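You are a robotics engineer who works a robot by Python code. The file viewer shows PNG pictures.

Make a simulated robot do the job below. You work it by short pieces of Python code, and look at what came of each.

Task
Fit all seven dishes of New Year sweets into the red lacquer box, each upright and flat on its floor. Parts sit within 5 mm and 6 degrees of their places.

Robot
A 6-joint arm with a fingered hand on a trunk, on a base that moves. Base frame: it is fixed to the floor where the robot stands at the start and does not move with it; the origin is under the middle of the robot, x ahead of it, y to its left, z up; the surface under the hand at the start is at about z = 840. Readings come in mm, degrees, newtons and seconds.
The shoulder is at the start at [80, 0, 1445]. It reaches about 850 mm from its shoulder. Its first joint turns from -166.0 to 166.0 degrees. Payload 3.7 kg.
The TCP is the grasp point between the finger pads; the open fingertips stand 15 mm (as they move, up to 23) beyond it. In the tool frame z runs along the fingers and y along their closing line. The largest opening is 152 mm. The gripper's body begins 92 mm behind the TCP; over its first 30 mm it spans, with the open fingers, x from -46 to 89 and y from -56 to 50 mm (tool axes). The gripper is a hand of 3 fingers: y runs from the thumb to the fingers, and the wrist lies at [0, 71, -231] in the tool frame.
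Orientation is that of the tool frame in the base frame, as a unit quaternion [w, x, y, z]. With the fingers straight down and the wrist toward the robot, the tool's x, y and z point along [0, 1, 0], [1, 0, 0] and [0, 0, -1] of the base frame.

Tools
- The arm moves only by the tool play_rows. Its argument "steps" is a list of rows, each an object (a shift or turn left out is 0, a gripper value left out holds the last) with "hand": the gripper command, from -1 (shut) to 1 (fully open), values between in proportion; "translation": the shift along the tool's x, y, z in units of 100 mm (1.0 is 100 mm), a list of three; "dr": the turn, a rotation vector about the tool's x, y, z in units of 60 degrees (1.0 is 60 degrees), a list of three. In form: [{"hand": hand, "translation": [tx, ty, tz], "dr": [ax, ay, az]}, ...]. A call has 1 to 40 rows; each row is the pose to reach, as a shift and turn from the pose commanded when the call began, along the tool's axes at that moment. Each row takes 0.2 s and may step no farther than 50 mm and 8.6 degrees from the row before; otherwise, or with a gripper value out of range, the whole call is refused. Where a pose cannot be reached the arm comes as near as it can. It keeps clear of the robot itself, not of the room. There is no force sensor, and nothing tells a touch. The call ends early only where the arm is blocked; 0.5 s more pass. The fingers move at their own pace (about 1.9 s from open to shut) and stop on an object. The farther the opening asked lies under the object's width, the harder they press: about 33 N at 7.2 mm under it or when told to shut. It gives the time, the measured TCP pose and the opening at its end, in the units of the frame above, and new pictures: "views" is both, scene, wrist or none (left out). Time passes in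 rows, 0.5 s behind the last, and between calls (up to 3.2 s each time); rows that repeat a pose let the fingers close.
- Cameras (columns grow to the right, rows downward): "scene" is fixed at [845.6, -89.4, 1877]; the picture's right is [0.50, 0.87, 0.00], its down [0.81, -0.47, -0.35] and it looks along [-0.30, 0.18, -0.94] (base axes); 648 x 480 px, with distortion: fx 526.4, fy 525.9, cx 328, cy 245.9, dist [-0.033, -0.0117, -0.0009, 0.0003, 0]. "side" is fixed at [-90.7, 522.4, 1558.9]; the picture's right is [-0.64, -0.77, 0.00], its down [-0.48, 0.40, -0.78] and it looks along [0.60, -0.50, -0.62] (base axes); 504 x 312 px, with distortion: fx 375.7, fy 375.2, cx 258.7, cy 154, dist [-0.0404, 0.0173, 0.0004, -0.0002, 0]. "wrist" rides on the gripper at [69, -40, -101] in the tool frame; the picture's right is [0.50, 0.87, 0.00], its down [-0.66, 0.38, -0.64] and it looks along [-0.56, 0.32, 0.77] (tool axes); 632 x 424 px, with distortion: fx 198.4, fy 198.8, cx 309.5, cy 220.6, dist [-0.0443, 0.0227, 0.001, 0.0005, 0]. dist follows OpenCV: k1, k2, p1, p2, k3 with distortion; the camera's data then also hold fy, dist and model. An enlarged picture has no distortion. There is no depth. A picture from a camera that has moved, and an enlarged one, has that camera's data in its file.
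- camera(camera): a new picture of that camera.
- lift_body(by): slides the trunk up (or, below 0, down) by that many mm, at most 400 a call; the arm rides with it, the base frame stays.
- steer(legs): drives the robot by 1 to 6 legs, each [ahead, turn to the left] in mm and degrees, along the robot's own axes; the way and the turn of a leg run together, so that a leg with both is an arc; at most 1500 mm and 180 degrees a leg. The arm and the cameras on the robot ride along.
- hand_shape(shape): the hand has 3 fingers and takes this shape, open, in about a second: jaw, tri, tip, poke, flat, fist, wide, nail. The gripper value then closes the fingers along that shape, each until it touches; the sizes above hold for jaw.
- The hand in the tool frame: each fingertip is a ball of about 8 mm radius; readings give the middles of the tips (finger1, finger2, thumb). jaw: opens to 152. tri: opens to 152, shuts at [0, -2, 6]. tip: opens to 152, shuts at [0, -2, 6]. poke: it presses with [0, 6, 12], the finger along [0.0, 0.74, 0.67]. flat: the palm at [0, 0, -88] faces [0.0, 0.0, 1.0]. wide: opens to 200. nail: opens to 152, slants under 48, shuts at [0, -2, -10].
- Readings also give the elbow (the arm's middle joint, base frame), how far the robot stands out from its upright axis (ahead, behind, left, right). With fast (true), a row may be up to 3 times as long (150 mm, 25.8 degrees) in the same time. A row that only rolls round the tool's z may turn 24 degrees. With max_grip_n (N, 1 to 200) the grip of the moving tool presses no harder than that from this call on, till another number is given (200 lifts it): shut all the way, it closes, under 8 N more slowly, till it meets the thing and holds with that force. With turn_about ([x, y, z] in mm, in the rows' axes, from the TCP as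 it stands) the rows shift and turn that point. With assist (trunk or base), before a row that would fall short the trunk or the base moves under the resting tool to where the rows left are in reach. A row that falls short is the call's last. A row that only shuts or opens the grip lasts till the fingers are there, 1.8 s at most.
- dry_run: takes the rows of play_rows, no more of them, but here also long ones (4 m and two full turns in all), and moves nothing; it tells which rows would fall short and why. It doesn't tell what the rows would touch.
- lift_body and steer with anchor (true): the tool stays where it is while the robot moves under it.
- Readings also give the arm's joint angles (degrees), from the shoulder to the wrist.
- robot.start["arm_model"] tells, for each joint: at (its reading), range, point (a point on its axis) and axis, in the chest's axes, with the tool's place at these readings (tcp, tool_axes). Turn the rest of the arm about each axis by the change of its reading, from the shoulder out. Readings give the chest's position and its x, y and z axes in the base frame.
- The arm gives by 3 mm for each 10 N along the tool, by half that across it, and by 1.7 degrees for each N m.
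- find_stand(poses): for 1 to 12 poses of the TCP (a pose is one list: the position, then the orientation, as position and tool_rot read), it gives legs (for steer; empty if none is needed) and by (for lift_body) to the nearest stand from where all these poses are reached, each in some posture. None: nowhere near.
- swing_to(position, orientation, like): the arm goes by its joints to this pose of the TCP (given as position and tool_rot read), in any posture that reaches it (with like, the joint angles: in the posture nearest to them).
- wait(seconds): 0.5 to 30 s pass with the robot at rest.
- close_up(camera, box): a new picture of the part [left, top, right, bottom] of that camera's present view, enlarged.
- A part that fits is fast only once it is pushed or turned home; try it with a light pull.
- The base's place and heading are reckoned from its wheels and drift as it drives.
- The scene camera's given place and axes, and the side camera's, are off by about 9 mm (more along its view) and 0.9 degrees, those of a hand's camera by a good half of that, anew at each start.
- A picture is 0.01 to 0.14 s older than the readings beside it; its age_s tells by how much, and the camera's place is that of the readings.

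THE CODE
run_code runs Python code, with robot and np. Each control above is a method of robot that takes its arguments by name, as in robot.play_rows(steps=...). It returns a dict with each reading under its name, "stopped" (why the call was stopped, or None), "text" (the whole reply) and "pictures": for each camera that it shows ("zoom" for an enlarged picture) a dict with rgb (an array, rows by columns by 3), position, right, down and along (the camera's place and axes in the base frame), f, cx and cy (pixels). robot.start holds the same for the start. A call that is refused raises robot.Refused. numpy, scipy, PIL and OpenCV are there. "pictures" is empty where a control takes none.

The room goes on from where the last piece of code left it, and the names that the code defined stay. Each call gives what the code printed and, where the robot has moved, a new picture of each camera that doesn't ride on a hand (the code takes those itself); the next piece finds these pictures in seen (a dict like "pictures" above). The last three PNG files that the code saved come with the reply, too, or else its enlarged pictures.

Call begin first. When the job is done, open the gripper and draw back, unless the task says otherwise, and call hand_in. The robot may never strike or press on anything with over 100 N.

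Request:
begin()

```text
The code runs in /workdir/runs/start0.
time_s: 0.0
position: [539.3, -261.9, 1088.4]
tool_rot: [0.0, 0.707, 0.707, 0.0]
gripper_width: 151.7
shape: jaw
fingertips: [[72.7, 42.0, 6.2], [-72.7, 41.7, 5.8], [-0.3, -83.4, 6.2]]
joint angles: [26.2, 76.7, 0.0, 2.7, -18.3, -115.2, -28.7]
elbow: [385.7, -147.8, 1397.6]
trunk travel left (down, up): [-805.0, 35.0]
robot x, y, heading: [2.1, -1.2, -0.2]
stands out: [671.0, 268.0, 304.0, 347.0]
chest position: [0.4, -0.5, 1446.0]
chest axes: [[1.0, 0.0, 0.0], [0.0, 1.0, 0.0001], [0.0, -0.0001, 1.0]]
at 0 s; pictures: scene, side
```

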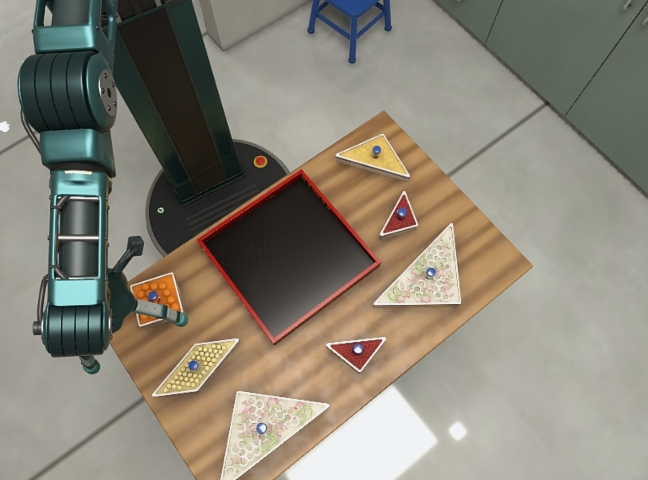

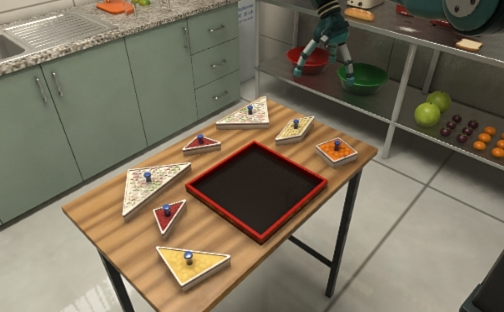

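```python
import json
print({k:(v if k not in('pictures',) else None) for k,v in robot.start.items()})
for k,p in robot.start['pictures'].items():
    print(k,{a:b for a,b in p.items() if a!='rgb'})
r=robot.close_up(camera='scene',box=[120,100,480,370])
print(r['text'])
print({a:b for a,b in r['pictures']['zoom'].items() if a!='rgb'}, r['pictures']['zoom']['rgb'].shape)
r2=robot.camera(camera='wrist')
print({a:b for a,b in r2['pictures']['wrist'].items() if a!='rgb'})
from PIL import Image
Image.fromarray(r['pictures']['zoom']['rgb']).save('a.png')
Image.fromarray(r2['pictures']['wrist']['rgb']).save('b.png')
```

```text
{'stopped': None, 'text': 'time_s: 0.0\nposition: [539.3, -261.9, 1088.4]\ntool_rot: [0.0, 0.707, 0.707, 0.0]\ngripper_width: 151.7\nshape: jaw\nfingertips: [[72.7, 42.0, 6.2], [-72.7, 41.7, 5.8], [-0.3, -83.4, 6.2]]\njoint angles: [26.2, 76.7, 0.0, 2.7, -18.3, -115.2, -28.7]\nelbow: [385.7, -147.8, 1397.6]\ntrunk travel left (down, up): [-805.0, 35.0]\nrobot x, y, heading: [2.1, -1.2, -0.2]\nstands out: [671.0, 268.0, 304.0, 347.0]\nchest position: [0.4, -0.5, 1446.0]\nchest axes: [[1.0, 0.0, 0.0], [0.0, 1.0, 0.0001], [0.0, -0.0001, 1.0]]', 'time_s': 0.0, 'position': [539.3, -261.9, 1088.4], 'tool_rot': [0.0, 0.707, 0.707, 0.0], 'gripper_width': 151.7, 'shape': 'jaw', 'fingertips': [[72.7, 42.0, 6.2], [-72.7, 41.7, 5.8], [-0.3, -83.4, 6.2]], 'joint angles': [26.2, 76.7, 0.0, 2.7, -18.3, -115.2, -28.7], 'elbow': [385.7, -147.8, 1397.6], 'trunk travel left (down, up)': [-805.0, 35.0], 'robot x, y, heading': [2.1, -1.2, -0.2], 'stands out': [671.0, 268.0, 304.0, 347.0], 'chest position': [0.4, -0.5, 1446.0], 'chest axes': [[1.0, 0.0, 0.0], [0.0, 1.0, 0.0001], [0.0, -0.0001, 1.0]], 'pictures': None, 'arm_model': {'at': [26.25, 76.71, 0.0, 2.66, -18.31, -115.17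, -28.7], 'range': [[-164.0, 164.0], [-66.0, 124.0], [0.0, 0.0], [2.0, 147.0], [-164.0, 164.0], [-115.0, 55.0], [-172.0, 172.0]], 'point': [[79.9, 0.2, 98.3], [79.9, 0.1, 0.1], [169.3, -43.9, -23.5], [385.1, -150.3, -44.2], [453.1, -183.9, -94.1], [610.0, -261.2, -126.9], [565.0, -261.2, -180.6]], 'axis': [[0.0, -0.0001, -1.0], [-0.4422, -0.8969, 0.0001], [0.0, 0.0, 0.0], [-0.4422, -0.8969, 0.0001], [0.8815, -0.4347, -0.1843], [-0.3679, -0.8771, 0.3088], [-0.6426, -0.0002, -0.7662]], 'slides': [False, False, False, False, False, False, False], 'tcp': [539.3, -261.3, -357.5], 'tool_axes': [[0.0, 1.0, -0.0002], [1.0, 0.0, 0.0002], [0.0002, -0.0002, -1.0]]}}
scene {'position': array([ 845.6,  -89.4, 1877. ]), 'right': array([0.4999, 0.8661, 0.    ]), 'down': array([ 0.811 , -0.4681, -0.3508]), 'along': array([-0.3038,  0.1754, -0.9364]), 'f': 526.4, 'cx': 328.0, 'cy': 245.9, 'fy': 525.9, 'dist': array([-0.033 , -0.0117, -0.0009,  0.0003,  0.    ]), 'model': 'radial', 'age_s': 0.06}
wrist {'position': array([ 499.1, -193.3, 1188.1]), 'right': array([0.8653, 0.5012, 0.0015]), 'down': array([ 0.3829, -0.6628,  0.6434]), 'along': array([ 0.3234, -0.5562, -0.7656]), 'f': 198.4, 'cx': 309.5, 'cy': 220.6, 'fy': 198.8, 'dist': array([-0.0443,  0.0227,  0.001 ,  0.0005,  0.    ]), 'model': 'radial', 'age_s': 0.027}
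side {'position': array([ -90.7,  522.4, 1558.9]), 'right': array([-0.6429, -0.7659,  0.    ]), 'down': array([-0.4778,  0.4011, -0.7816]), 'along': array([ 0.5986, -0.5025, -0.6238]), 'f': 375.7, 'cx': 258.7, 'cy': 154.0, 'fy': 375.2, 'dist': array([-0.0404,  0.0173,  0.0004, -0.0002,  0.    ]), 'model': 'radial', 'age_s': 0.106}
1.77 times; it has an f, cx and cy of its own
{'position': array([ 845.6,  -89.4, 1877. ]), 'right': array([0.4999, 0.8661, 0.    ]), 'down': array([ 0.811 , -0.4681, -0.3508]), 'along': array([-0.3038,  0.1754, -0.9364]), 'f': 929.7, 'cx': 374.2, 'cy': 259.7, 'age_s': 0.06} (481, 648, 3)
{'position': array([ 499.1, -193.3, 1188.1]), 'right': array([0.8653, 0.5012, 0.0015]), 'down': array([ 0.3829, -0.6628,  0.6434]), 'along': array([ 0.3234, -0.5562, -0.7656]), 'f': 198.4, 'cx': 309.5, 'cy': 220.6, 'fy': 198.8, 'dist': array([-0.0443,  0.0227,  0.001 ,  0.0005,  0.    ]), 'model': 'radial', 'age_s': 0.027}
at 0 s; pictures: a.png, b.png
```

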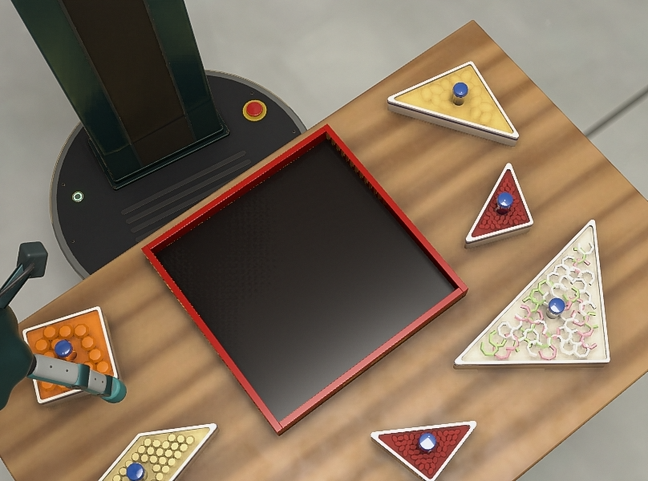

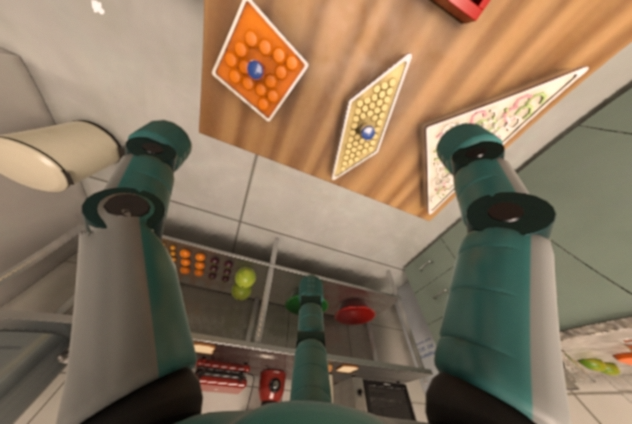

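```python
import cv2, pickle
from scipy.spatial.transform import Rotation as Rot
from scipy.optimize import least_squares
def save(a,n): Image.fromarray(np.asarray(a).astype(np.uint8)).save(n)
def zoom(cam,box):
    return robot.close_up(camera=cam,box=[int(b) for b in box])['pictures']['zoom']
Z={}
boxes={'M':[320,115,428,195],'S1':[350,175,458,255],'L1':[350,210,485,310],'S2':[305,315,413,395],'L2':[195,380,335,480],'P':[140,325,248,405],'Q':[105,260,213,340],'box':[180,160,400,350]}
for k,b in boxes.items():
    Z['scene',k]=zoom('scene',b)
    print(k,Z['scene',k]['rgb'].shape,Z['scene',k]['f'])
def tile(ims,cols=2):
    h=max(i.shape[0] for i in ims);w=max(i.shape[1] for i in ims)
    rows=(len(ims)+cols-1)//cols
    o=np.zeros((rows*h,cols*w,3),np.uint8)
    for n,i in enumerate(ims):
        o[(n//cols)*h:(n//cols)*h+i.shape[0],(n%cols)*w:(n%cols)*w+i.shape[1]]=i
    return o
save(tile([Z['scene',k]['rgb'] for k in ['M','S1','L1','S2']]),'a.png')
save(tile([Z['scene',k]['rgb'] for k in ['L2','P','Q','box']]),'b.png')
sb={'M':[145,237,245,299],'S1':[125,185,215,241],'Q':[295,125,379,177],'box':[175,135,340,245]}
for k,b in sb.items():
    Z['side',k]=zoom('side',b)
    print(k,Z['side',k]['rgb'].shape,Z['side',k]['f'])
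save(tile([Z['side',k]['rgb'] for k in sb]),'c.png')
```

```text
M (481, 648, 3) 3149.8
S1 (481, 648, 3) 3152.3
L1 (481, 648, 3) 2517.9
S2 (481, 648, 3) 3139.0
L2 (481, 648, 3) 2411.2
P (481, 648, 3) 3113.0
Q (481, 648, 3) 3111.0
box (481, 648, 3) 1326.1
M (313, 504, 3) 1860.8
S1 (313, 504, 3) 2076.2
Q (313, 504, 3) 2240.4
box (313, 504, 3) 1062.5
at 0 s; pictures: a.png, b.png, c.png
```

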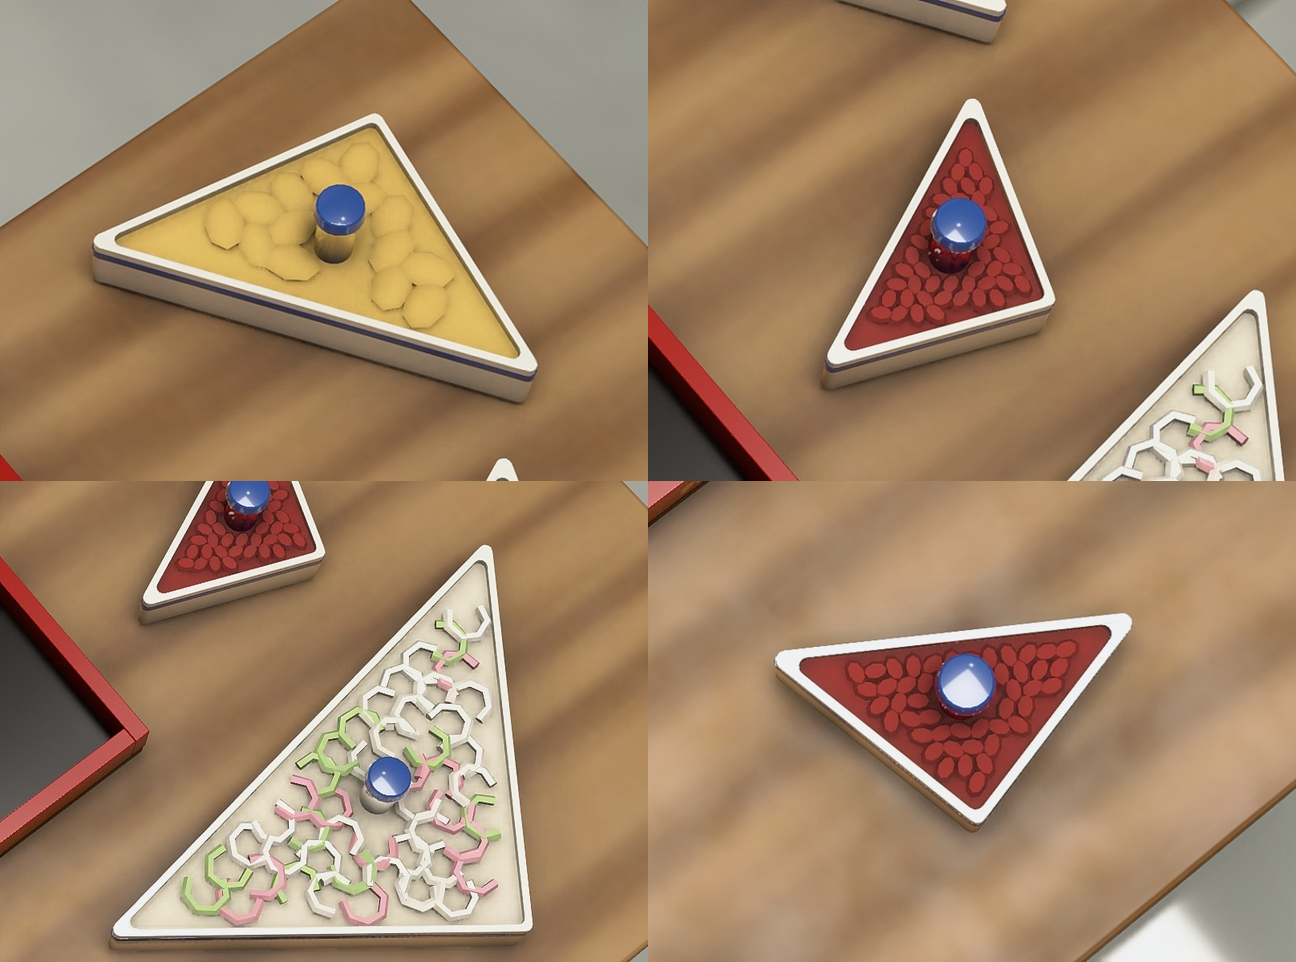

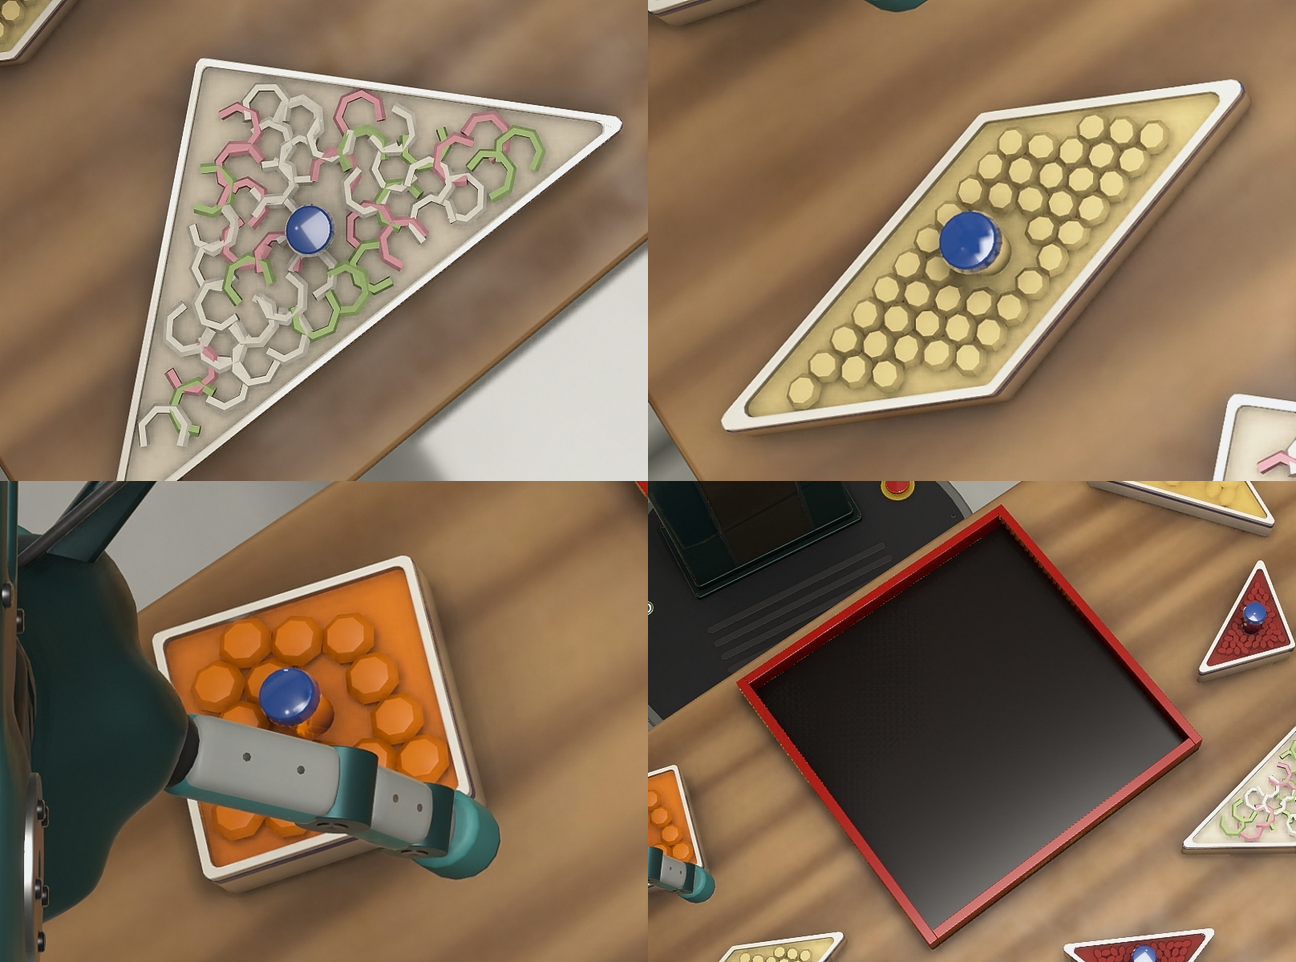

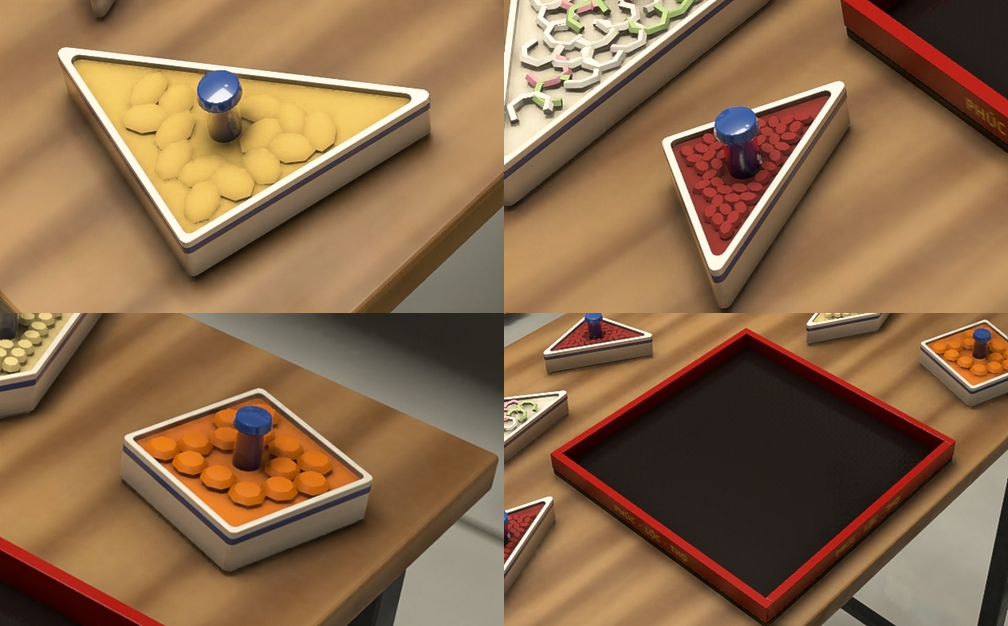

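```python
def camR(p): 
    R=np.array([p['right'],p['down'],p['along']],float)
    u,s,vt=np.linalg.svd(R); return u@vt
def Kd(p):
    K=np.array([[p['f'],0,p['cx']],[0,p.get('fy',p['f']),p['cy']],[0,0,1.]])
    d=np.array(p['dist'],float) if p.get('dist') is not None else np.zeros(5)
    return K,d
def proj(p,X):
    X=np.asarray(X,float); sh=X.shape[:-1]
    c=(X.reshape(-1,3)-p['position'])@camR(p).T
    K,d=Kd(p)
    x=c[:,0]/c[:,2];y=c[:,1]/c[:,2];r2=x*x+y*y
    k=1+d[0]*r2+d[1]*r2**2+d[4]*r2**3
    xd=x*k+2*d[2]*x*y+d[3]*(r2+2*x*x); yd=y*k+d[2]*(r2+2*y*y)+2*d[3]*x*y
    return np.stack([K[0,0]*xd+K[0,2],K[1,1]*yd+K[1,2]],-1).reshape(*sh,2)
def ray(p,uv):
    K,d=Kd(p)
    n=cv2.undistortPointsIter(np.array(uv,float).reshape(-1,1,2),K,d,None,None,(3,50,1e-9)).reshape(-1,2)
    v=np.c_[n,np.ones(len(n))]@camR(p)
    return v/np.linalg.norm(v,axis=1)[:,None]
def onz(p,uv,z):
    v=ray(p,uv); t=(z-p['position'][2])/v[:,2]
    return p['position']+v*t[:,None]
def tri(obs):
    A=np.zeros((3,3));b=np.zeros(3);L=[]
    for p,uv in obs:
        v=ray(p,uv)[0];M=np.eye(3)-np.outer(v,v);A+=M;b+=M@p['position'];L.append((M,p['position']))
    X=np.linalg.solve(A,b)
    return X,[round(float(np.linalg.norm(M@(X-c))),2) for M,c in L]
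def ortho(p,z,xr,yr,s=1.0):
    # picture: up = +x, left = +y
    xs=np.arange(xr[1],xr[0],-s); ys=np.arange(yr[1],yr[0],-s)
    Y,X=np.meshgrid(ys,xs)
    uv=proj(p,np.stack([X,Y,np.full_like(X,z)],-1)).astype(np.float32)
    return cv2.remap(p['rgb'],uv[...,0],uv[...,1],cv2.INTER_CUBIC)
np.set_printoptions(precision=2,suppress=True,linewidth=160)
print('knobM',tri([(Z['scene','M'],(340,204)),(Z['side','M'],(219,87))]))
print('knobS1',tri([(Z['scene','S1'],(959-648,221)),(Z['side','S1'],(736-504,121))]))
print('knobQ',tri([(Z['scene','Q'],(287,696-481)),(Z['side','Q'],(253,418-313))]))
print('M right',tri([(Z['scene','M'],(376,116)),(Z['side','M'],(188,245))]))
print('Q c',tri([(Z['scene','Q'],(407,558-481)),(Z['side','Q'],(232,536-313))]))
for a,b in [((1001,506),(768,606)),((738,684),(955,441)),((933,945),(746,329)),((1201,741),(552,455))]:
    print('box',tri([(Z['scene','box'],(a[0]-648,a[1]-481)),(Z['side','box'],(b[0]-504,b[1]-313))]))
S0=robot.start['pictures']
save(ortho(S0['scene'],862.,(250,900),(-450,450),0.8),'a.png')
```

```text
knobM (array([384.66, 310.51, 880.97]), [9.89, 9.89])
knobS1 (array([538.55, 276.99, 882.31]), [10.68, 10.68])
knobQ (array([ 446.99, -247.34,  882.71]), [6.91, 6.91])
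M right (array([345.12, 354.1 , 851.52]), [9.88, 9.88])
Q c (array([ 411.42, -196.38,  855.17]), [7.29, 7.29])
box (array([333.88, 146.84, 853.72]), [7.43, 7.43])
box (array([ 370.92, -123.37,  854.34]), [6.21, 6.21])
box (array([642.07, -83.29, 855.38]), [7.56, 7.56])
box (array([604.54, 186.37, 853.05]), [10.15, 10.15])
at 0 s; pictures: a.png
```

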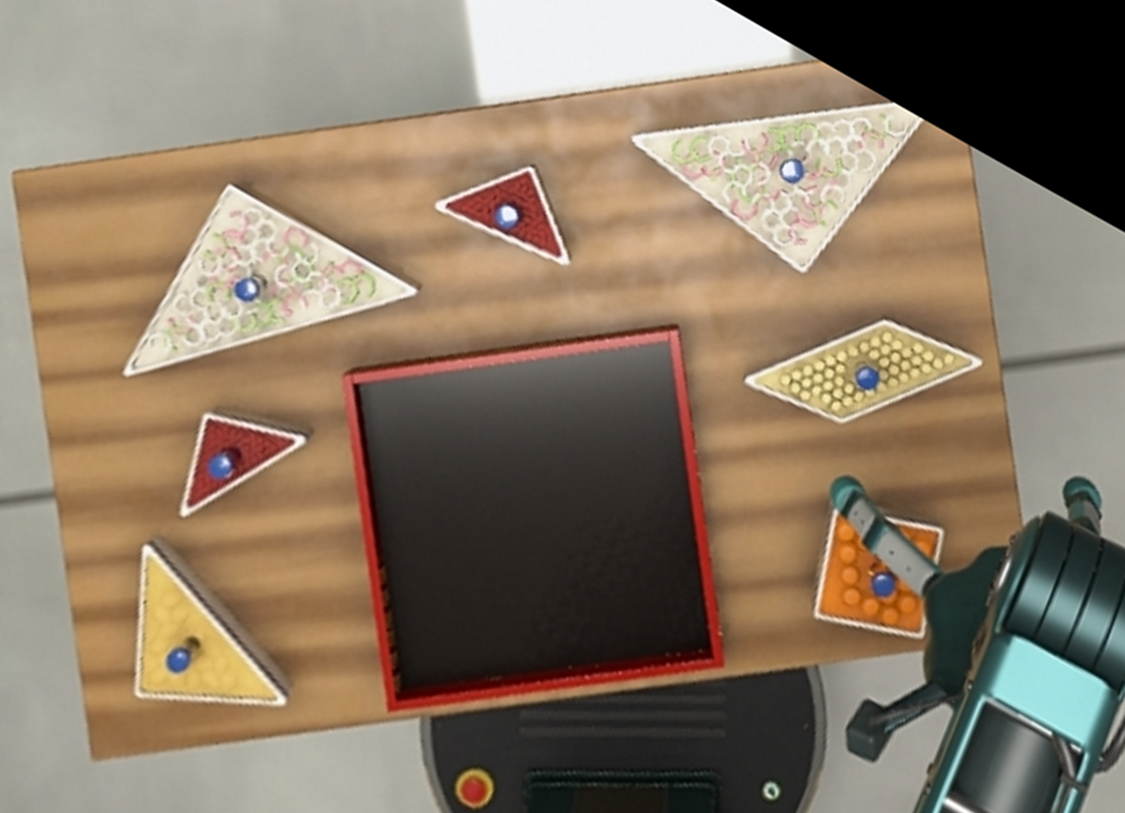

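```python
AM=robot.start['arm_model']
at=np.array(AM['at']);rng=np.array(AM['range']);PT=np.array(AM['point']);AX=np.array(AM['axis'])
TCP0=np.array(AM['tcp']);TA0=np.array(AM['tool_axes']).T
def fk(q,chest=np.array([0.4,-0.5,1446.0]),pts=False):
    R=np.eye(3);t=np.zeros(3);P=[]
    for i in range(7):
        P.append(R@PT[i]+t+chest)
        if i==2: continue
        Ri=Rot.from_rotvec(AX[i]/np.linalg.norm(AX[i])*np.radians(q[i]-at[i])).as_matrix()
        ti=PT[i]-Ri@PT[i]
        t=R@ti+t;R=R@Ri
    if pts: return R@TCP0+t+chest,R@TA0,np.array(P)
    return R@TCP0+t+chest,R@TA0
R0=np.array([[0,1,0],[1,0,0],[0,0,-1.]])
def Rz(a): return Rot.from_euler('z',a,degrees=True).as_matrix()
def Ryaw(a): return Rz(a)@R0
idx=[0,1,3,4,5,6]
def ik(p,R,q0,chest=np.array([0.4,-0.5,1446.0])):
    def f(x):
        q=np.zeros(7);q[idx]=x
        pp,RR=fk(q,chest)
        return np.r_[pp-p,200*Rot.from_matrix(RR@R.T).as_rotvec()]
    x0=np.clip(np.array(q0,float)[idx],rng[idx,0]+1e-3,rng[idx,1]-1e-3)
    s=least_squares(f,x0,bounds=(rng[idx,0],rng[idx,1]),max_nfev=60)
    q=np.zeros(7);q[idx]=s.x
    return q,np.linalg.norm(s.fun)
import time
t0=time.time()
for p in [(490,30,890),(765,-185,890),(385,305,890)]:
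    print(p)
    for sg in (1,-1):
        q=np.array([0,70,0,30,0,-90,0.])
        for a in range(0,181,30):
            q,e=ik(np.array(p,float),Ryaw(sg*a),q)
            print('  ',sg*a,q.round(0),round(e,1))
print(time.time()-t0)
im=Z['scene','box']['rgb'].astype(float)
save(np.clip((im-15)*4,0,255),'a.png')
```

```text
(490, 30, 890)
   0 [  -4.   43.    0.   29.    3. -115.    4.] 13.6
   30 [  -8.   40.    0.   36.  -16. -115.  -24.] 13.7
   60 [ -12.   28.    0.   60.  -32. -114.  -55.] 0.0
   90 [ -14.   22.    0.   71.  -40. -101.  -81.] 0.0
   120 [ -14.   15.    0.   82.  -38.  -85. -107.] 0.0
   150 [ -11.    9.    0.   89.  -27.  -69. -136.] 0.0
   180 [  -6.    7.    0.   93.   -6.  -60. -172.] 4.6
   0 [  -4.   43.    0.   29.    3. -115.    4.] 13.6
   -30 [   0.   37.    0.   42.   21. -115.   33.] 12.4
   -60 [   4.   27.    0.   63.   35. -111.   63.] 0.0
   -90 [  6.  20.   0.  74.  40. -97.  88.] 0.0
   -120 [  5.  13.   0.  84.  36. -80. 114.] 0.0
   -150 [  1.   8.   0.  91.  21. -65. 146.] 0.0
   -180 [  0.   6.   0.  92.   8. -58. 172.] 29.2
(765, -185, 890)
   0 [ 14.  58.   0.  13.  -9. -79. -11.] 159.8
   30 [ 12.  57.   0.  13. -26. -73. -33.] 151.0
   60 [ 11.  56.   0.  14. -39. -63. -54.] 135.6
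   90 [ 11.  55.   0.  14. -48. -49. -73.] 117.1
   120 [ 12.  54.   0.  14. -50. -32. -96.] 100.2
   150 [  14.   54.    0.   13.  -31.  -17. -138.] 89.9
   180 [  12.   55.    0.    8.  -17.   -9. -172.] 98.4
   0 [ 14.  58.   0.  13.  -9. -79. -11.] 159.8
   -30 [ 16.  58.   0.  13.   9. -79.  11.] 159.8
   -60 [ 18.  57.   0.  13.  26. -73.  33.] 151.2
   -90 [ 19.  56.   0.  13.  39. -63.  53.] 135.8
   -120 [ 19.  55.   0.  13.  48. -49.  73.] 117.3
   -150 [ 18.  54.   0.  13.  50. -33.  96.] 100.4
   -180 [ 16.  54.   0.  13.  31. -17. 138.] 90.0
(385, 305, 890)
   0 [ -39.   36.    0.   46.   26. -113.   43.] 0.0
   30 [ -43.   42.    0.   33.    9. -115.   14.] 1.1
   60 [ -47.   42.    0.   33.   -9. -115.  -14.] 1.1
   90 [ -51.   36.    0.   46.  -26. -113.  -43.] 0.0
   120 [ -54.   29.    0.   60.  -37. -104.  -70.] 0.0
   150 [-54.  21.   0.  72. -40. -89. -96.] 0.0
   180 [ -53.   15.    0.   82.  -32.  -73. -124.] 0.0
   0 [ -39.   36.    0.   46.   26. -113.   43.] 0.0
   -30 [ -36.   29.    0.   60.   37. -104.   70.] 0.0
   -60 [-36.  21.   0.  72.  40. -89.  97.] 0.0
   -90 [-38.  15.   0.  82.  32. -73. 124.] 0.0
   -120 [-42.  11.   0.  87.  13. -60. 160.] 0.0
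   -150 [-37.   9.   0.  88.  12. -55. 172.] 60.9
   -180 [-27.   3.   0.  85.  27. -39. 172.] 142.6
2.2616543769836426
at 0 s; pictures: a.png
```

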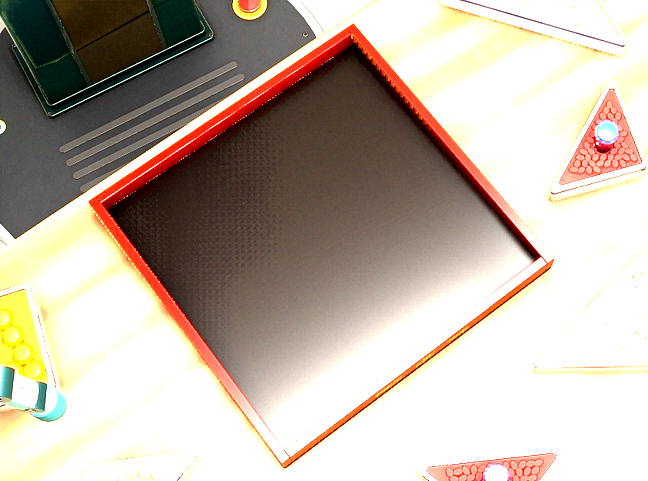

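```python
kn={'M':(376,151),'S1':(401,212),'L1':(430,272),'S2':(358,349),'L2':(261,428),'P':(193,365),'Q':(152,297)}
K0={k:onz(S0['scene'],v,890.)[0] for k,v in kn.items()}
for k in K0: print(k,K0[k])
def yawrange(p,h):
    ok=[]
    az=np.degrees(np.arctan2(p[1],p[0]-80))
    for sg in (1,-1):
        q=np.array([-az,60,0,50,0,-90,0.])
        for a in range(0,181,15):
            q,e=ik(np.array(p,float),Ryaw(az+sg*a),q,np.array([0.4,-0.5,h]))
            if e<0.5: ok.append(sg*a)
    return sorted(set(ok))
for h in (1400,1300,1200,1100,1000):
    print('h',h)
    for r in (320,400,500,600,680,720):
        for z in (880,960):
            print('  ',r,z,[a for a in yawrange((80+r,0,z),h) if a>=0])
```

```text
M [388.13 293.8  890.  ]
S1 [535.88 262.43 890.  ]
L1 [673.31 241.85 890.  ]
S2 [731.73  41.05 890.  ]
L2 [ 766.03 -181.26  890.  ]
P [ 604.72 -239.3   890.  ]
Q [ 446.53 -253.4   890.  ]
h 1400
   320 880 []
   320 960 []
   400 880 []
   400 960 []
   500 880 []
   500 960 [15]
   600 880 [165]
   600 960 [120]
   680 880 []
   680 960 []
   720 880 []
   720 960 []
h 1300
   320 880 []
   320 960 []
   400 880 []
   400 960 []
   500 880 []
   500 960 []
   600 880 []
   600 960 []
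   680 880 []
   680 960 []
   720 880 []
   720 960 []
h 1200
   320 880 []
   320 960 []
   400 880 []
   400 960 []
   500 880 []
   500 960 []
   600 880 []
   600 960 [90]
   680 880 []
   680 960 []
   720 880 []
   720 960 []
h 1100
   320 880 []
   320 960 []
   400 880 []
   400 960 []
   500 880 []
   500 960 []
   600 880 [90]
   600 960 []
   680 880 []
   680 960 []
   720 880 []
   720 960 []
h 1000
   320 880 []
   320 960 []
   400 880 []
   400 960 []
   500 880 []
   500 960 []
   600 880 []
   600 960 []
   680 880 []
   680 960 []
   720 880 []
   720 960 []
at 0 s; pictures: none, as the robot has not moved
```

```python
q=np.array([0,60,0,50,0,-90,0.])
for a in range(0,181,30):
    q,e=ik(np.array([580,0,880.]),Ryaw(a),q,np.array([0.4,-0.5,1300.]));print(a,q,e)
def fkJ(q,chest):
    R=np.eye(3);t=np.zeros(3);P=[];A=[]
    for i in idx:
        ax=AX[i]/np.linalg.norm(AX[i])
        P.append(R@PT[i]+t+chest);A.append(R@ax)
        Ri=cv2.Rodrigues(ax*np.radians(q[i]-at[i]))[0]
        ti=PT[i]-Ri@PT[i]
        t=R@ti+t;R=R@Ri
    p=R@TCP0+t+chest;P=np.array(P);A=np.array(A)
    return p,R@TA0,np.vstack([np.cross(A,p-P).T,200*A.T])
def ik(p,R,q0,chest=np.array([0.4,-0.5,1446.0]),lim=True):
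    q=np.array(q0,float)
    for it in range(60):
        pp,RR,J=fkJ(q,chest)
        e=np.r_[p-pp,200*Rot.from_matrix(R@RR.T).as_rotvec()]
        if np.linalg.norm(e)<0.01: break
        d=np.degrees(np.linalg.solve(J.T@J+25*np.eye(6),J.T@e))
        d*=min(1,20/np.abs(d).max())
        q[idx]+=d
        if lim: q=np.clip(q,rng[:,0],rng[:,1])
    return q,np.linalg.norm(e)
for a in range(0,181,30):
    q,e=ik(np.array([580,0,880.]),Ryaw(a),np.array([0,60,0,50,-a/5,-90,-a]),np.array([0.4,-0.5,1300.]));print(a,q,e)
```

```text
0 [  -0.03   70.75    0.      2.      0.02 -113.2     0.04] 1.9691215929630437
30 [  -3.65   70.52    0.      2.    -17.62 -110.16  -26.83] 7.044111463379971
60 [  -6.62   69.95    0.      2.    -31.6  -101.79  -51.74] 21.320773306065792
90 [ -8.37  69.36   0.     2.   -39.84 -89.6  -75.17] 42.172324378160695
120 [  -8.25   69.13    0.      2.    -40.41  -74.87 -100.21] 65.45228119260544
150 [  -5.47   69.49    0.      2.    -28.69  -59.81 -133.06] 85.09435185401726
180 [  -2.12   69.74    0.      2.     -6.9   -52.07 -172.  ] 94.33647002295241
0 [  -0.03   58.6     0.     31.85    0.03 -115.      0.05] 84.66116587584666
30 [  -3.91   54.86    0.     39.52  -21.44 -115.    -34.55] 77.48691735042404
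60 [  -6.66   47.47    0.     53.77  -37.31 -115.    -67.66] 35.36027376094981
90 [  -8.09   39.79    0.     68.83  -42.39 -109.3   -96.26] 0.0010948810789701434
120 [  -7.55   33.1     0.     81.55  -36.64  -95.54 -122.44] 0.0011789655892523853
150 [  -4.64   28.37    0.     90.14  -21.54  -84.33 -149.86] 1.601036284409624e-05
180 [  -0.02   26.79    0.     93.06   -0.02  -79.87 -172.  ] 30.76380147085792
at 0 s; pictures: none, as the robot has not moved
```

```python
def yawrange(p,h,step=10):
    ok=[]
    az=np.degrees(np.arctan2(p[1],p[0]-80))
    q=np.array([-az,30,0,80,-36,-90,-120.])
    for a in range(0,181,step):
        q,e=ik(np.array(p,float),Ryaw(az+a),np.array([-az,35,0,70,-30,-90,-a]),np.array([0.4,-0.5,h]))
        if e<0.5: ok.append(a)
    return (min(ok),max(ok),len(ok)) if ok else None
for h in (1470,1420,1370,1320,1270,1220,1150):
    print('h',h)
    for z in (880,950):
        print('  z',z,[ (r,yawrange((80+r,0,z),h)) for r in (320,400,480,570,640,710)])
```

```text
h 1470
  z 880 [(320, (70, 170, 11)), (400, (0, 170, 18)), (480, (90, 170, 9)), (570, None), (640, None), (710, None)]
  z 950 [(320, (90, 170, 9)), (400, (80, 170, 10)), (480, (50, 170, 13)), (570, (130, 170, 5)), (640, None), (710, None)]
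h 1420
  z 880 [(320, (80, 170, 10)), (400, (70, 170, 11)), (480, (60, 170, 12)), (570, (140, 170, 4)), (640, None), (710, None)]
  z 950 [(320, (100, 170, 8)), (400, (90, 170, 9)), (480, (70, 170, 11)), (570, (110, 170, 7)), (640, None), (710, None)]
h 1370
  z 880 [(320, (100, 170, 8)), (400, (90, 170, 9)), (480, (10, 170, 13)), (570, (110, 170, 7)), (640, None), (710, None)]
  z 950 [(320, (120, 170, 6)), (400, (110, 170, 7)), (480, (90, 170, 9)), (570, (90, 170, 9)), (640, (160, 170, 2)), (710, None)]
h 1320
  z 880 [(320, (110, 170, 7)), (400, (100, 170, 8)), (480, (80, 170, 10)), (570, (100, 170, 8)), (640, (170, 170, 1)), (710, None)]
  z 950 [(320, (140, 160, 3)), (400, (120, 170, 6)), (480, (100, 170, 8)), (570, (80, 170, 10)), (640, (140, 170, 4)), (710, None)]
h 1270
  z 880 [(320, (130, 170, 5)), (400, (110, 170, 7)), (480, (100, 170, 8)), (570, (80, 170, 10)), (640, (150, 170, 3)), (710, None)]
  z 950 [(320, None), (400, (140, 160, 3)), (480, (110, 160, 6)), (570, (70, 170, 11)), (640, (130, 170, 5)), (710, None)]
h 1220
  z 880 [(320, (160, 160, 1)), (400, (130, 160, 4)), (480, (110, 170, 7)), (570, (70, 170, 11)), (640, (130, 170, 5)), (710, None)]
  z 950 [(320, None), (400, None), (480, (130, 160, 4)), (570, (90, 170, 9)), (640, (130, 170, 5)), (710, None)]
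h 1150
  z 880 [(320, None), (400, None), (480, (130, 160, 4)), (570, (90, 170, 9)), (640, (130, 170, 5)), (710, None)]
  z 950 [(320, None), (400, None), (480, None), (570, (110, 160, 6)), (640, (130, 170, 5)), (710, None)]
at 0 s; pictures: none, as the robot has not moved
```

```python
def q2R(q): return Rot.from_quat([q[1],q[2],q[3],q[0]]).as_matrix()
def R2q(R):
    x,y,z,w=Rot.from_matrix(R).as_quat(); return [float(w),float(x),float(y),float(z)]
ST={'r':robot.start}
def upd(r):
    ST['r']=r
    if r.get('stopped'): print('STOPPED:',r['stopped'])
    return r
def pose():
    r=ST['r']; return np.array(r['position'],float),q2R(r['tool_rot'])
def yawof(R):
    M=R@R0.T; return np.degrees(np.arctan2(M[1,0]-M[0,1],M[0,0]+M[1,1]))
def show():
    r=ST['r'];p,R=pose()
    print('t',r['time_s'],'p',p,'yaw %.2f'%yawof(R),'tilt',np.degrees(R[:2,2]),'w',r['gripper_width'],'q',r['joint angles'],'chest',r['chest position'],'base',r['robot x, y, heading'])
def chest(): return np.array(ST['r']['chest position'],float)
def mkrows(p1,R1,mm=20,deg=5,hand=None,hold=0):
    p0,Rc=pose()
    d=Rc.T@(np.array(p1,float)-p0); rv=np.degrees(Rot.from_matrix(Rc.T@R1).as_rotvec())
    n=int(max(1,np.ceil(max(np.linalg.norm(d)/mm,np.linalg.norm(rv)/deg))))
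    if n>=4:
        w=np.r_[0.33,0.67,np.ones(n-2),0.67,0.33]
    else: w=np.ones(n)
    s=np.cumsum(w)/w.sum()
    s=np.r_[s,np.ones(hold)]
    rows=[]
    for t in s:
        row={'translation':[float(v) for v in d*t/100],'dr':[float(v) for v in rv*t/60]}
        if hand is not None: row['hand']=float(hand)
        rows.append(row)
    return rows
def swing(p,R,like):
    return upd(robot.swing_to(position=[float(v) for v in p],orientation=R2q(R),like=[float(v) for v in like]))
pt=np.array([520,0,1040.]);Rt=Ryaw(-135)
q,e=ik(pt,Rt,[0,35,0,70,30,-90,120]);print(q,e)
r=swing(pt,Rt,q);print(r['text']);show()
w=robot.camera(camera='wrist')['pictures']['wrist'];save(w['rgb'],'a.png')
```

```text
[  7.28  22.2    0.   104.22  30.89 -97.97 140.01] 4.030053776538471e-05
time_s: 3.8
position: [519.4, 1.2, 1039.6]
tool_rot: [0.002, 0.924, -0.383, 0.0]
gripper_width: 151.7
shape: jaw
fingertips: [[72.7, 42.0, 6.2], [-72.7, 41.7, 5.8], [-0.3, -83.4, 6.2]]
joint angles: [7.1, 22.2, 0.0, 104.3, 30.6, -98.1, 140.2]
elbow: [239.3, -17.8, 1142.9]
trunk travel left (down, up): [-805.0, 35.0]
robot x, y, heading: [2.1, -1.2, -0.2]
stands out: [627.0, 268.0, 304.0, 304.0]
chest position: [-0.9, 0.1, 1445.9]
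chest axes: [[1.0, 0.0, 0.0], [0.0, 1.0, 0.0], [0.0, 0.0, 1.0]]
t 3.8 p [ 519.4    1.2 1039.6] yaw -135.03 tilt [-0.09 -0.21] w 151.7 q [7.1, 22.2, 0.0, 104.3, 30.6, -98.1, 140.2] chest [-0.9, 0.1, 1445.9] base [2.1, -1.2, -0.2]
at 4 s; pictures: scene, side, a.png
```

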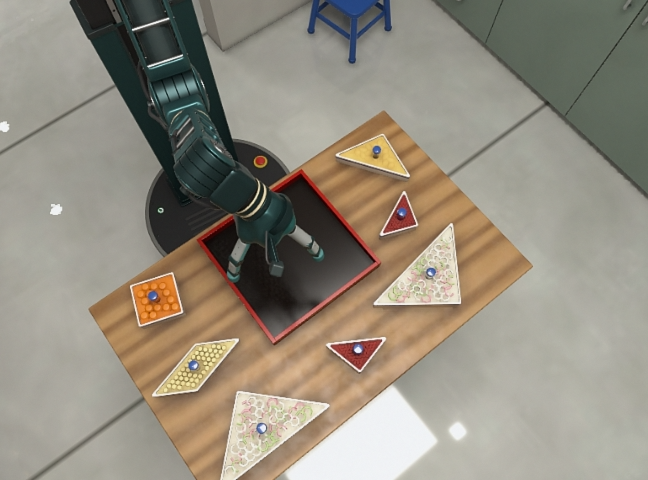

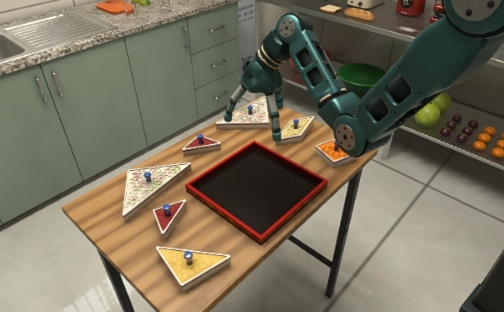

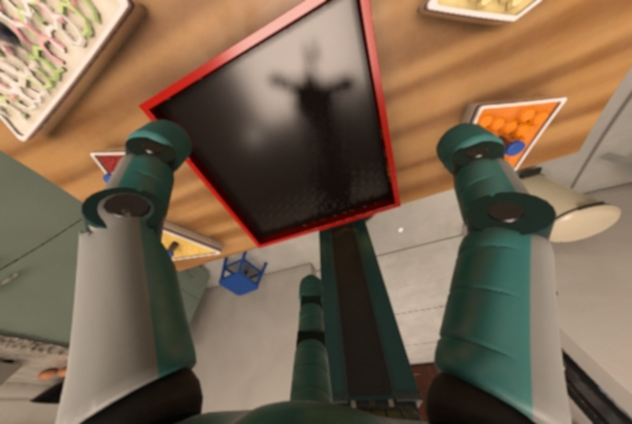

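```python
def goto(p1,R1,mm=25,deg=6,hand=None,hold=0,check=True,**kw):
    rows=mkrows(p1,R1,mm,deg,hand,hold)
    assert len(rows)<=40,len(rows)
    if check:
        d=robot.dry_run(steps=rows)
        ST['dry']=d
        if 'short' in d['text'] and 'no row' not in d['text'].lower() and 'none' not in d['text'].lower():
            print('DRY:',d['text']); raise RuntimeError('unreachable')
    return upd(robot.play_rows(steps=rows,**kw))
d=robot.dry_run(steps=mkrows([560,0,1000],Ryaw(-150)));print(d)
d=robot.dry_run(steps=mkrows([860,0,1000],Ryaw(-150)));print(d)
def tiles(cam,nx,ny,region=None):
    W,H={'scene':(648,480),'side':(504,312),'wrist':(632,424)}[cam]
    l,t,r_,b=region or (0,0,W,H)
    out=[]
    for j in range(ny):
        for i in range(nx):
            p=zoom(cam,[l+(r_-l)*i/nx,t+(b-t)*j/ny,l+(r_-l)*(i+1)/nx,t+(b-t)*(j+1)/ny]);p['cam']=cam;out.append(p)
    return out
t0=time.time()
FIX0=tiles('scene',4,4,(110,120,490,480))+tiles('side',3,3,(110,85,374,300))
print(time.time()-t0,[round(p['f']) for p in FIX0])
def wshots():
    T=tiles('wrist',3,2,(0,0,632,283))
    for p in T: p['r']={k:v for k,v in ST['r'].items() if k!='pictures'}
    return T
WS=[wshots()]
print([(p['f'],p['cx'],p['cy'],p['rgb'].shape) for p in WS[0]])
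save(tile([p['rgb'] for p in WS[0]],3),'a.png')
```

```text
{'stopped': None, 'text': 'every row is in reach\nfingertips at the last pose, as now bent (base frame): [[561.0, -85.0, 994.0], [488.0, 41.0, 995.0], [633.0, 41.0, 995.0]]', 'every row is in reach': '', 'fingertips at the last pose, as now bent (base frame)': [[561.0, -85.0, 994.0], [488.0, 41.0, 995.0], [633.0, 41.0, 995.0]], 'pictures': {}}
{'stopped': None, 'text': 'would fall short: row 12, 13, 14, 15, 16, 17, 18, 19, 20 (row 12: the arm is stretched; short by 19.0 mm and 1.0 degrees; no clear posture reaches the last pose from here; it does with the base 200.0 mm ahead and 0.0 to the left; with assist the robot looks for a place from which the rows are in reach)\nfingertips at the last pose, as now bent (base frame): [[861.0, -85.0, 995.0], [788.0, 41.0, 995.0], [933.0, 41.0, 995.0]]', 'would fall short': 'row 12, 13, 14, 15, 16, 17, 18, 19, 20 (row 12: the arm is stretched; short by 19.0 mm and 1.0 degrees; no clear posture reaches the last pose from here; it does with the base 200.0 mm ahead and 0.0 to the left; with assist the robot looks for a place from which the rows are in reach)', 'fingertips at the last pose, as now bent (base frame)': [[861.0, -85.0, 995.0], [788.0, 41.0, 995.0], [933.0, 41.0, 995.0]], 'pictures': {}}
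22.453521728515625 [2784, 2799, 2807, 2797, 2794, 2804, 2810, 2804, 2771, 2789, 2797, 2781, 2721, 2751, 2761, 2740, 1641, 1648, 1642, 1618, 1625, 1622, 1599, 1612, 1603]
[(570.7, 895.6, 645.3, (421, 632, 3)), (575.7, 298.6, 653.6, (421, 632, 3)), (569.5, -291.7, 642.1, (421, 632, 3)), (577.3, 904.4, 236.9, (421, 632, 3)), (580.7, 298.2, 236.7, (421, 632, 3)), (579.8, -305.6, 237.0, (421, 632, 3))]
at 4 s; pictures: scene, side, a.png
```

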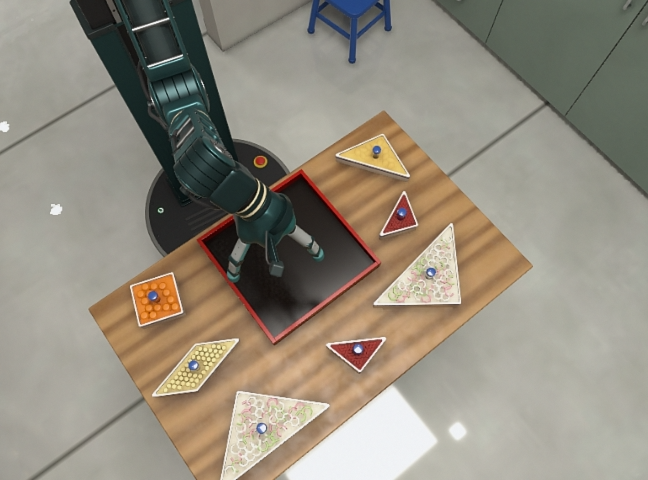

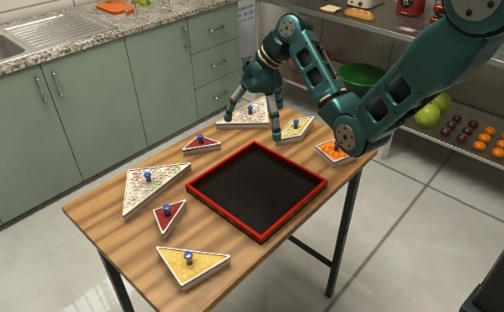

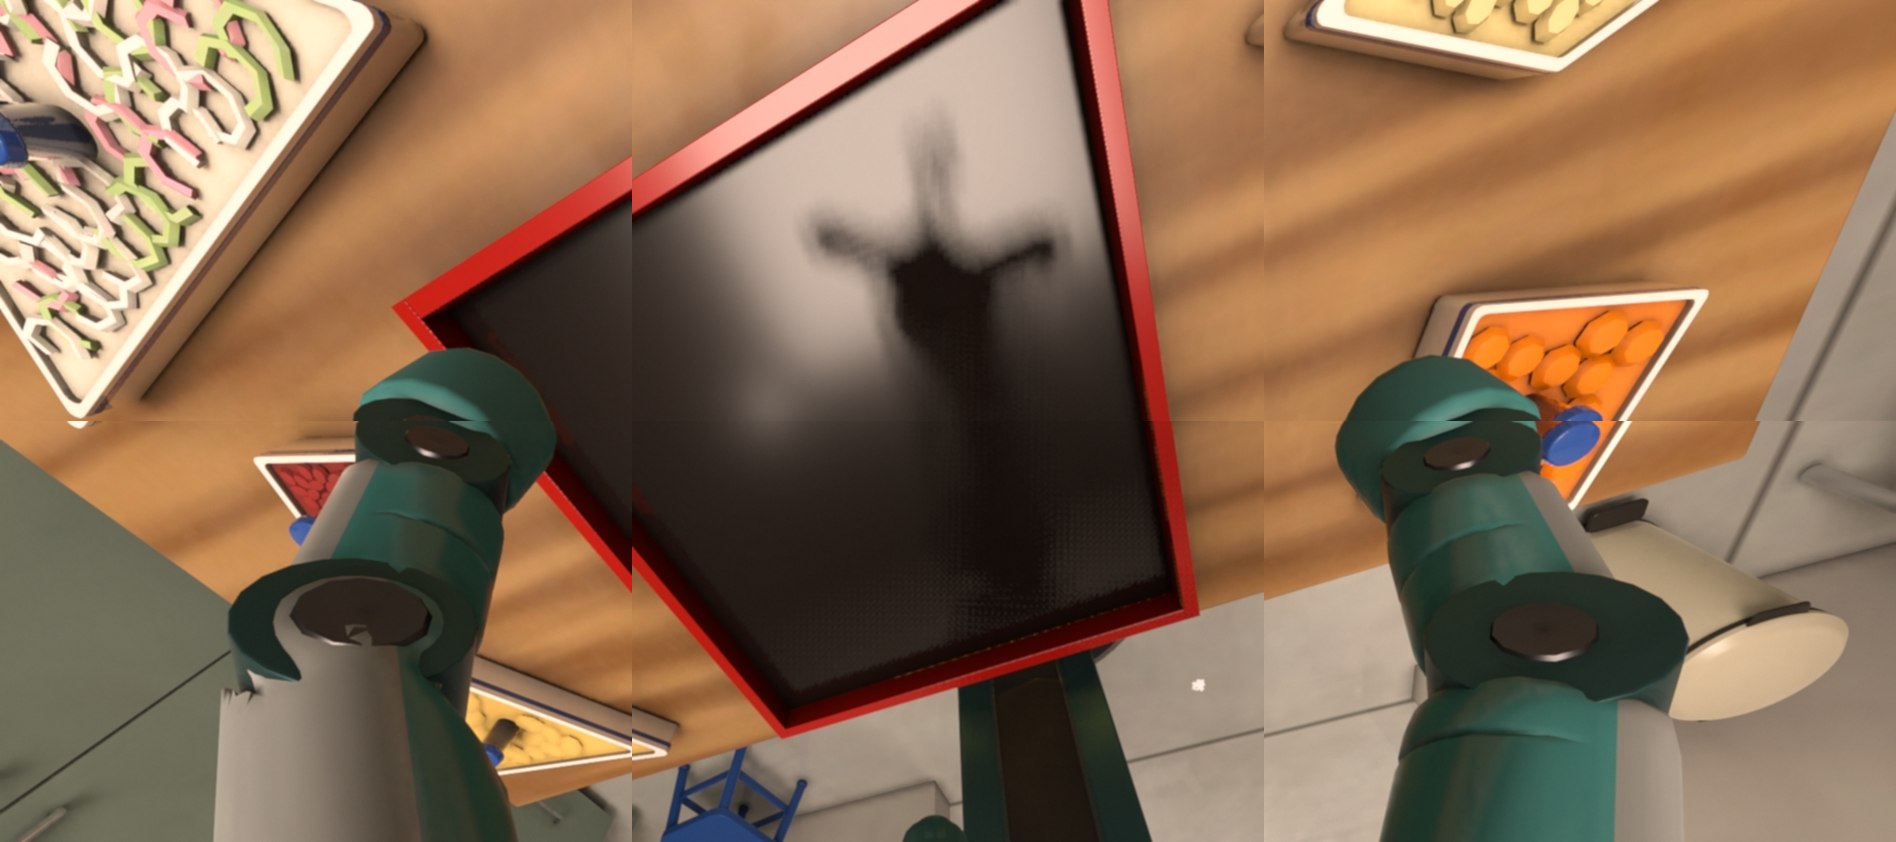

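```python
def goto(p1,R1,mm=25,deg=6,hand=None,hold=0,check=True,**kw):
    rows=mkrows(p1,R1,mm,deg,hand,hold)
    assert len(rows)<=40,len(rows)
    if check:
        d=robot.dry_run(steps=rows)
        if 'every row is in reach' not in d['text']:
            print('DRY:',d['text']); raise RuntimeError('unreachable')
    return upd(robot.play_rows(steps=rows,**kw))
def Rt_(yaw,rx=0,ry=0): return Rot.from_rotvec(np.radians([rx,ry,0])).as_matrix()@Ryaw(yaw)
cal=[((540,-120,990),Rt_(-170)),((460,-150,980),Rt_(-125)),((560,-60,1010),Rt_(-140,0,20)),((500,100,1000),Rt_(-120,20,0)),((520,230,990),Rt_(-100)),((430,230,975),Rt_(-60)),((520,40,975),Rt_(-90)),((600,40,1010),Rt_(-150,-15,-12))]
q=np.array(ST['r']['joint angles'])
for p,R in cal:
    q,e=ik(np.array(p,float),R,q);print(p,q.round(0),round(e,2))
```

```text
(540, -120, 990) [ 19.  22.   0.  93.  18. -79. 154.] 0.0
(460, -150, 980) [  31.   19.    0.   95.   42. -106.  109.] 0.01
(560, -60, 1010) [ 12.  42.   0.  61.  27. -96. 137.] 0.01
(500, 100, 1000) [  5.  17.   0.  96.  54. -88. 129.] 0.0
(520, 230, 990) [-21.  29.   0.  80.  34. -87. 126.] 0.0
(430, 230, 975) [ -24.   23.    0.   88.   43. -110.   99.] 0.0
(520, 40, 975) [   4.   26.    0.   83.   42. -107.   99.] 0.0
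(600, 40, 1010) [ -9.  23.   0.  92.   1. -69. 152.] 0.0
at 4 s; pictures: none, as the robot has not moved
```

```python
for p,R in cal:
    goto(p,R);show();WS.append(wshots())
save(tile([cv2.resize(tile([p['rgb'] for p in T],3),None,fx=1/3,fy=1/3,interpolation=cv2.INTER_AREA) for T in WS[1:]],2),'a.png')
```

```text
t 5.8 p [ 539.1 -120.3  991.1] yaw -169.93 tilt [0.12 0.5 ] w 151.7 q [19.0, 22.0, 0.0, 93.1, 18.9, -79.4, 153.6] chest [-0.8, -0.1, 1445.9] base [2.1, -1.2, -0.2]
t 8.3 p [ 460.2 -151.8  979. ] yaw -125.17 tilt [ 0.05 -0.62] w 151.7 q [31.3, 19.2, 0.0, 95.2, 41.4, -106.0, 108.7] chest [-1.1, 0.1, 1445.9] base [2.1, -1.2, -0.2]
t 10.3 p [ 561.   -57.9 1011.2] yaw -139.59 tilt [-19.65   0.25] w 151.7 q [11.6, 42.7, 0.0, 60.7, 26.9, -95.7, 137.4] chest [-0.7, 0.1, 1445.9] base [2.1, -1.2, -0.2]
t 12.5 p [502.  100.2 998.8] yaw -120.13 tilt [ 0.1  19.49] w 151.7 q [5.2, 16.8, 0.0, 95.4, 54.0, -88.2, 129.2] chest [-1.1, 0.2, 1445.9] base [2.1, -1.2, -0.2]
t 14.4 p [519.  230.3 989.6] yaw -99.98 tilt [-0.11  0.01] w 151.7 q [-20.6, 29.3, 0.0, 80.6, 33.6, -87.4, 125.9] chest [-0.9, 0.4, 1445.9] base [2.1, -1.2, -0.2]
t 16.4 p [429.6 229.5 976.4] yaw -59.98 tilt [0.19 0.17] w 151.7 q [-23.5, 22.4, 0.0, 89.1, 43.0, -110.2, 99.4] chest [-0.9, 0.1, 1445.9] base [2.1, -1.2, -0.2]
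t 19.1 p [522.   38.3 973.8] yaw -89.89 tilt [-0.46 -0.23] w 151.7 q [4.1, 26.6, 0.0, 81.6, 41.8, -106.9, 99.2] chest [-0.8, -0.1, 1445.9] base [2.1, -1.2, -0.2]
t 22.1 p [ 598.    41.7 1009.7] yaw -150.31 tilt [ 12.03 -14.83] w 151.7 q [-9.2, 22.4, 0.0, 93.0, 0.5, -68.8, 152.4] chest [-1.0, -0.0, 1445.9] base [2.1, -1.2, -0.2]
at 22 s; pictures: scene, side, a.png
```

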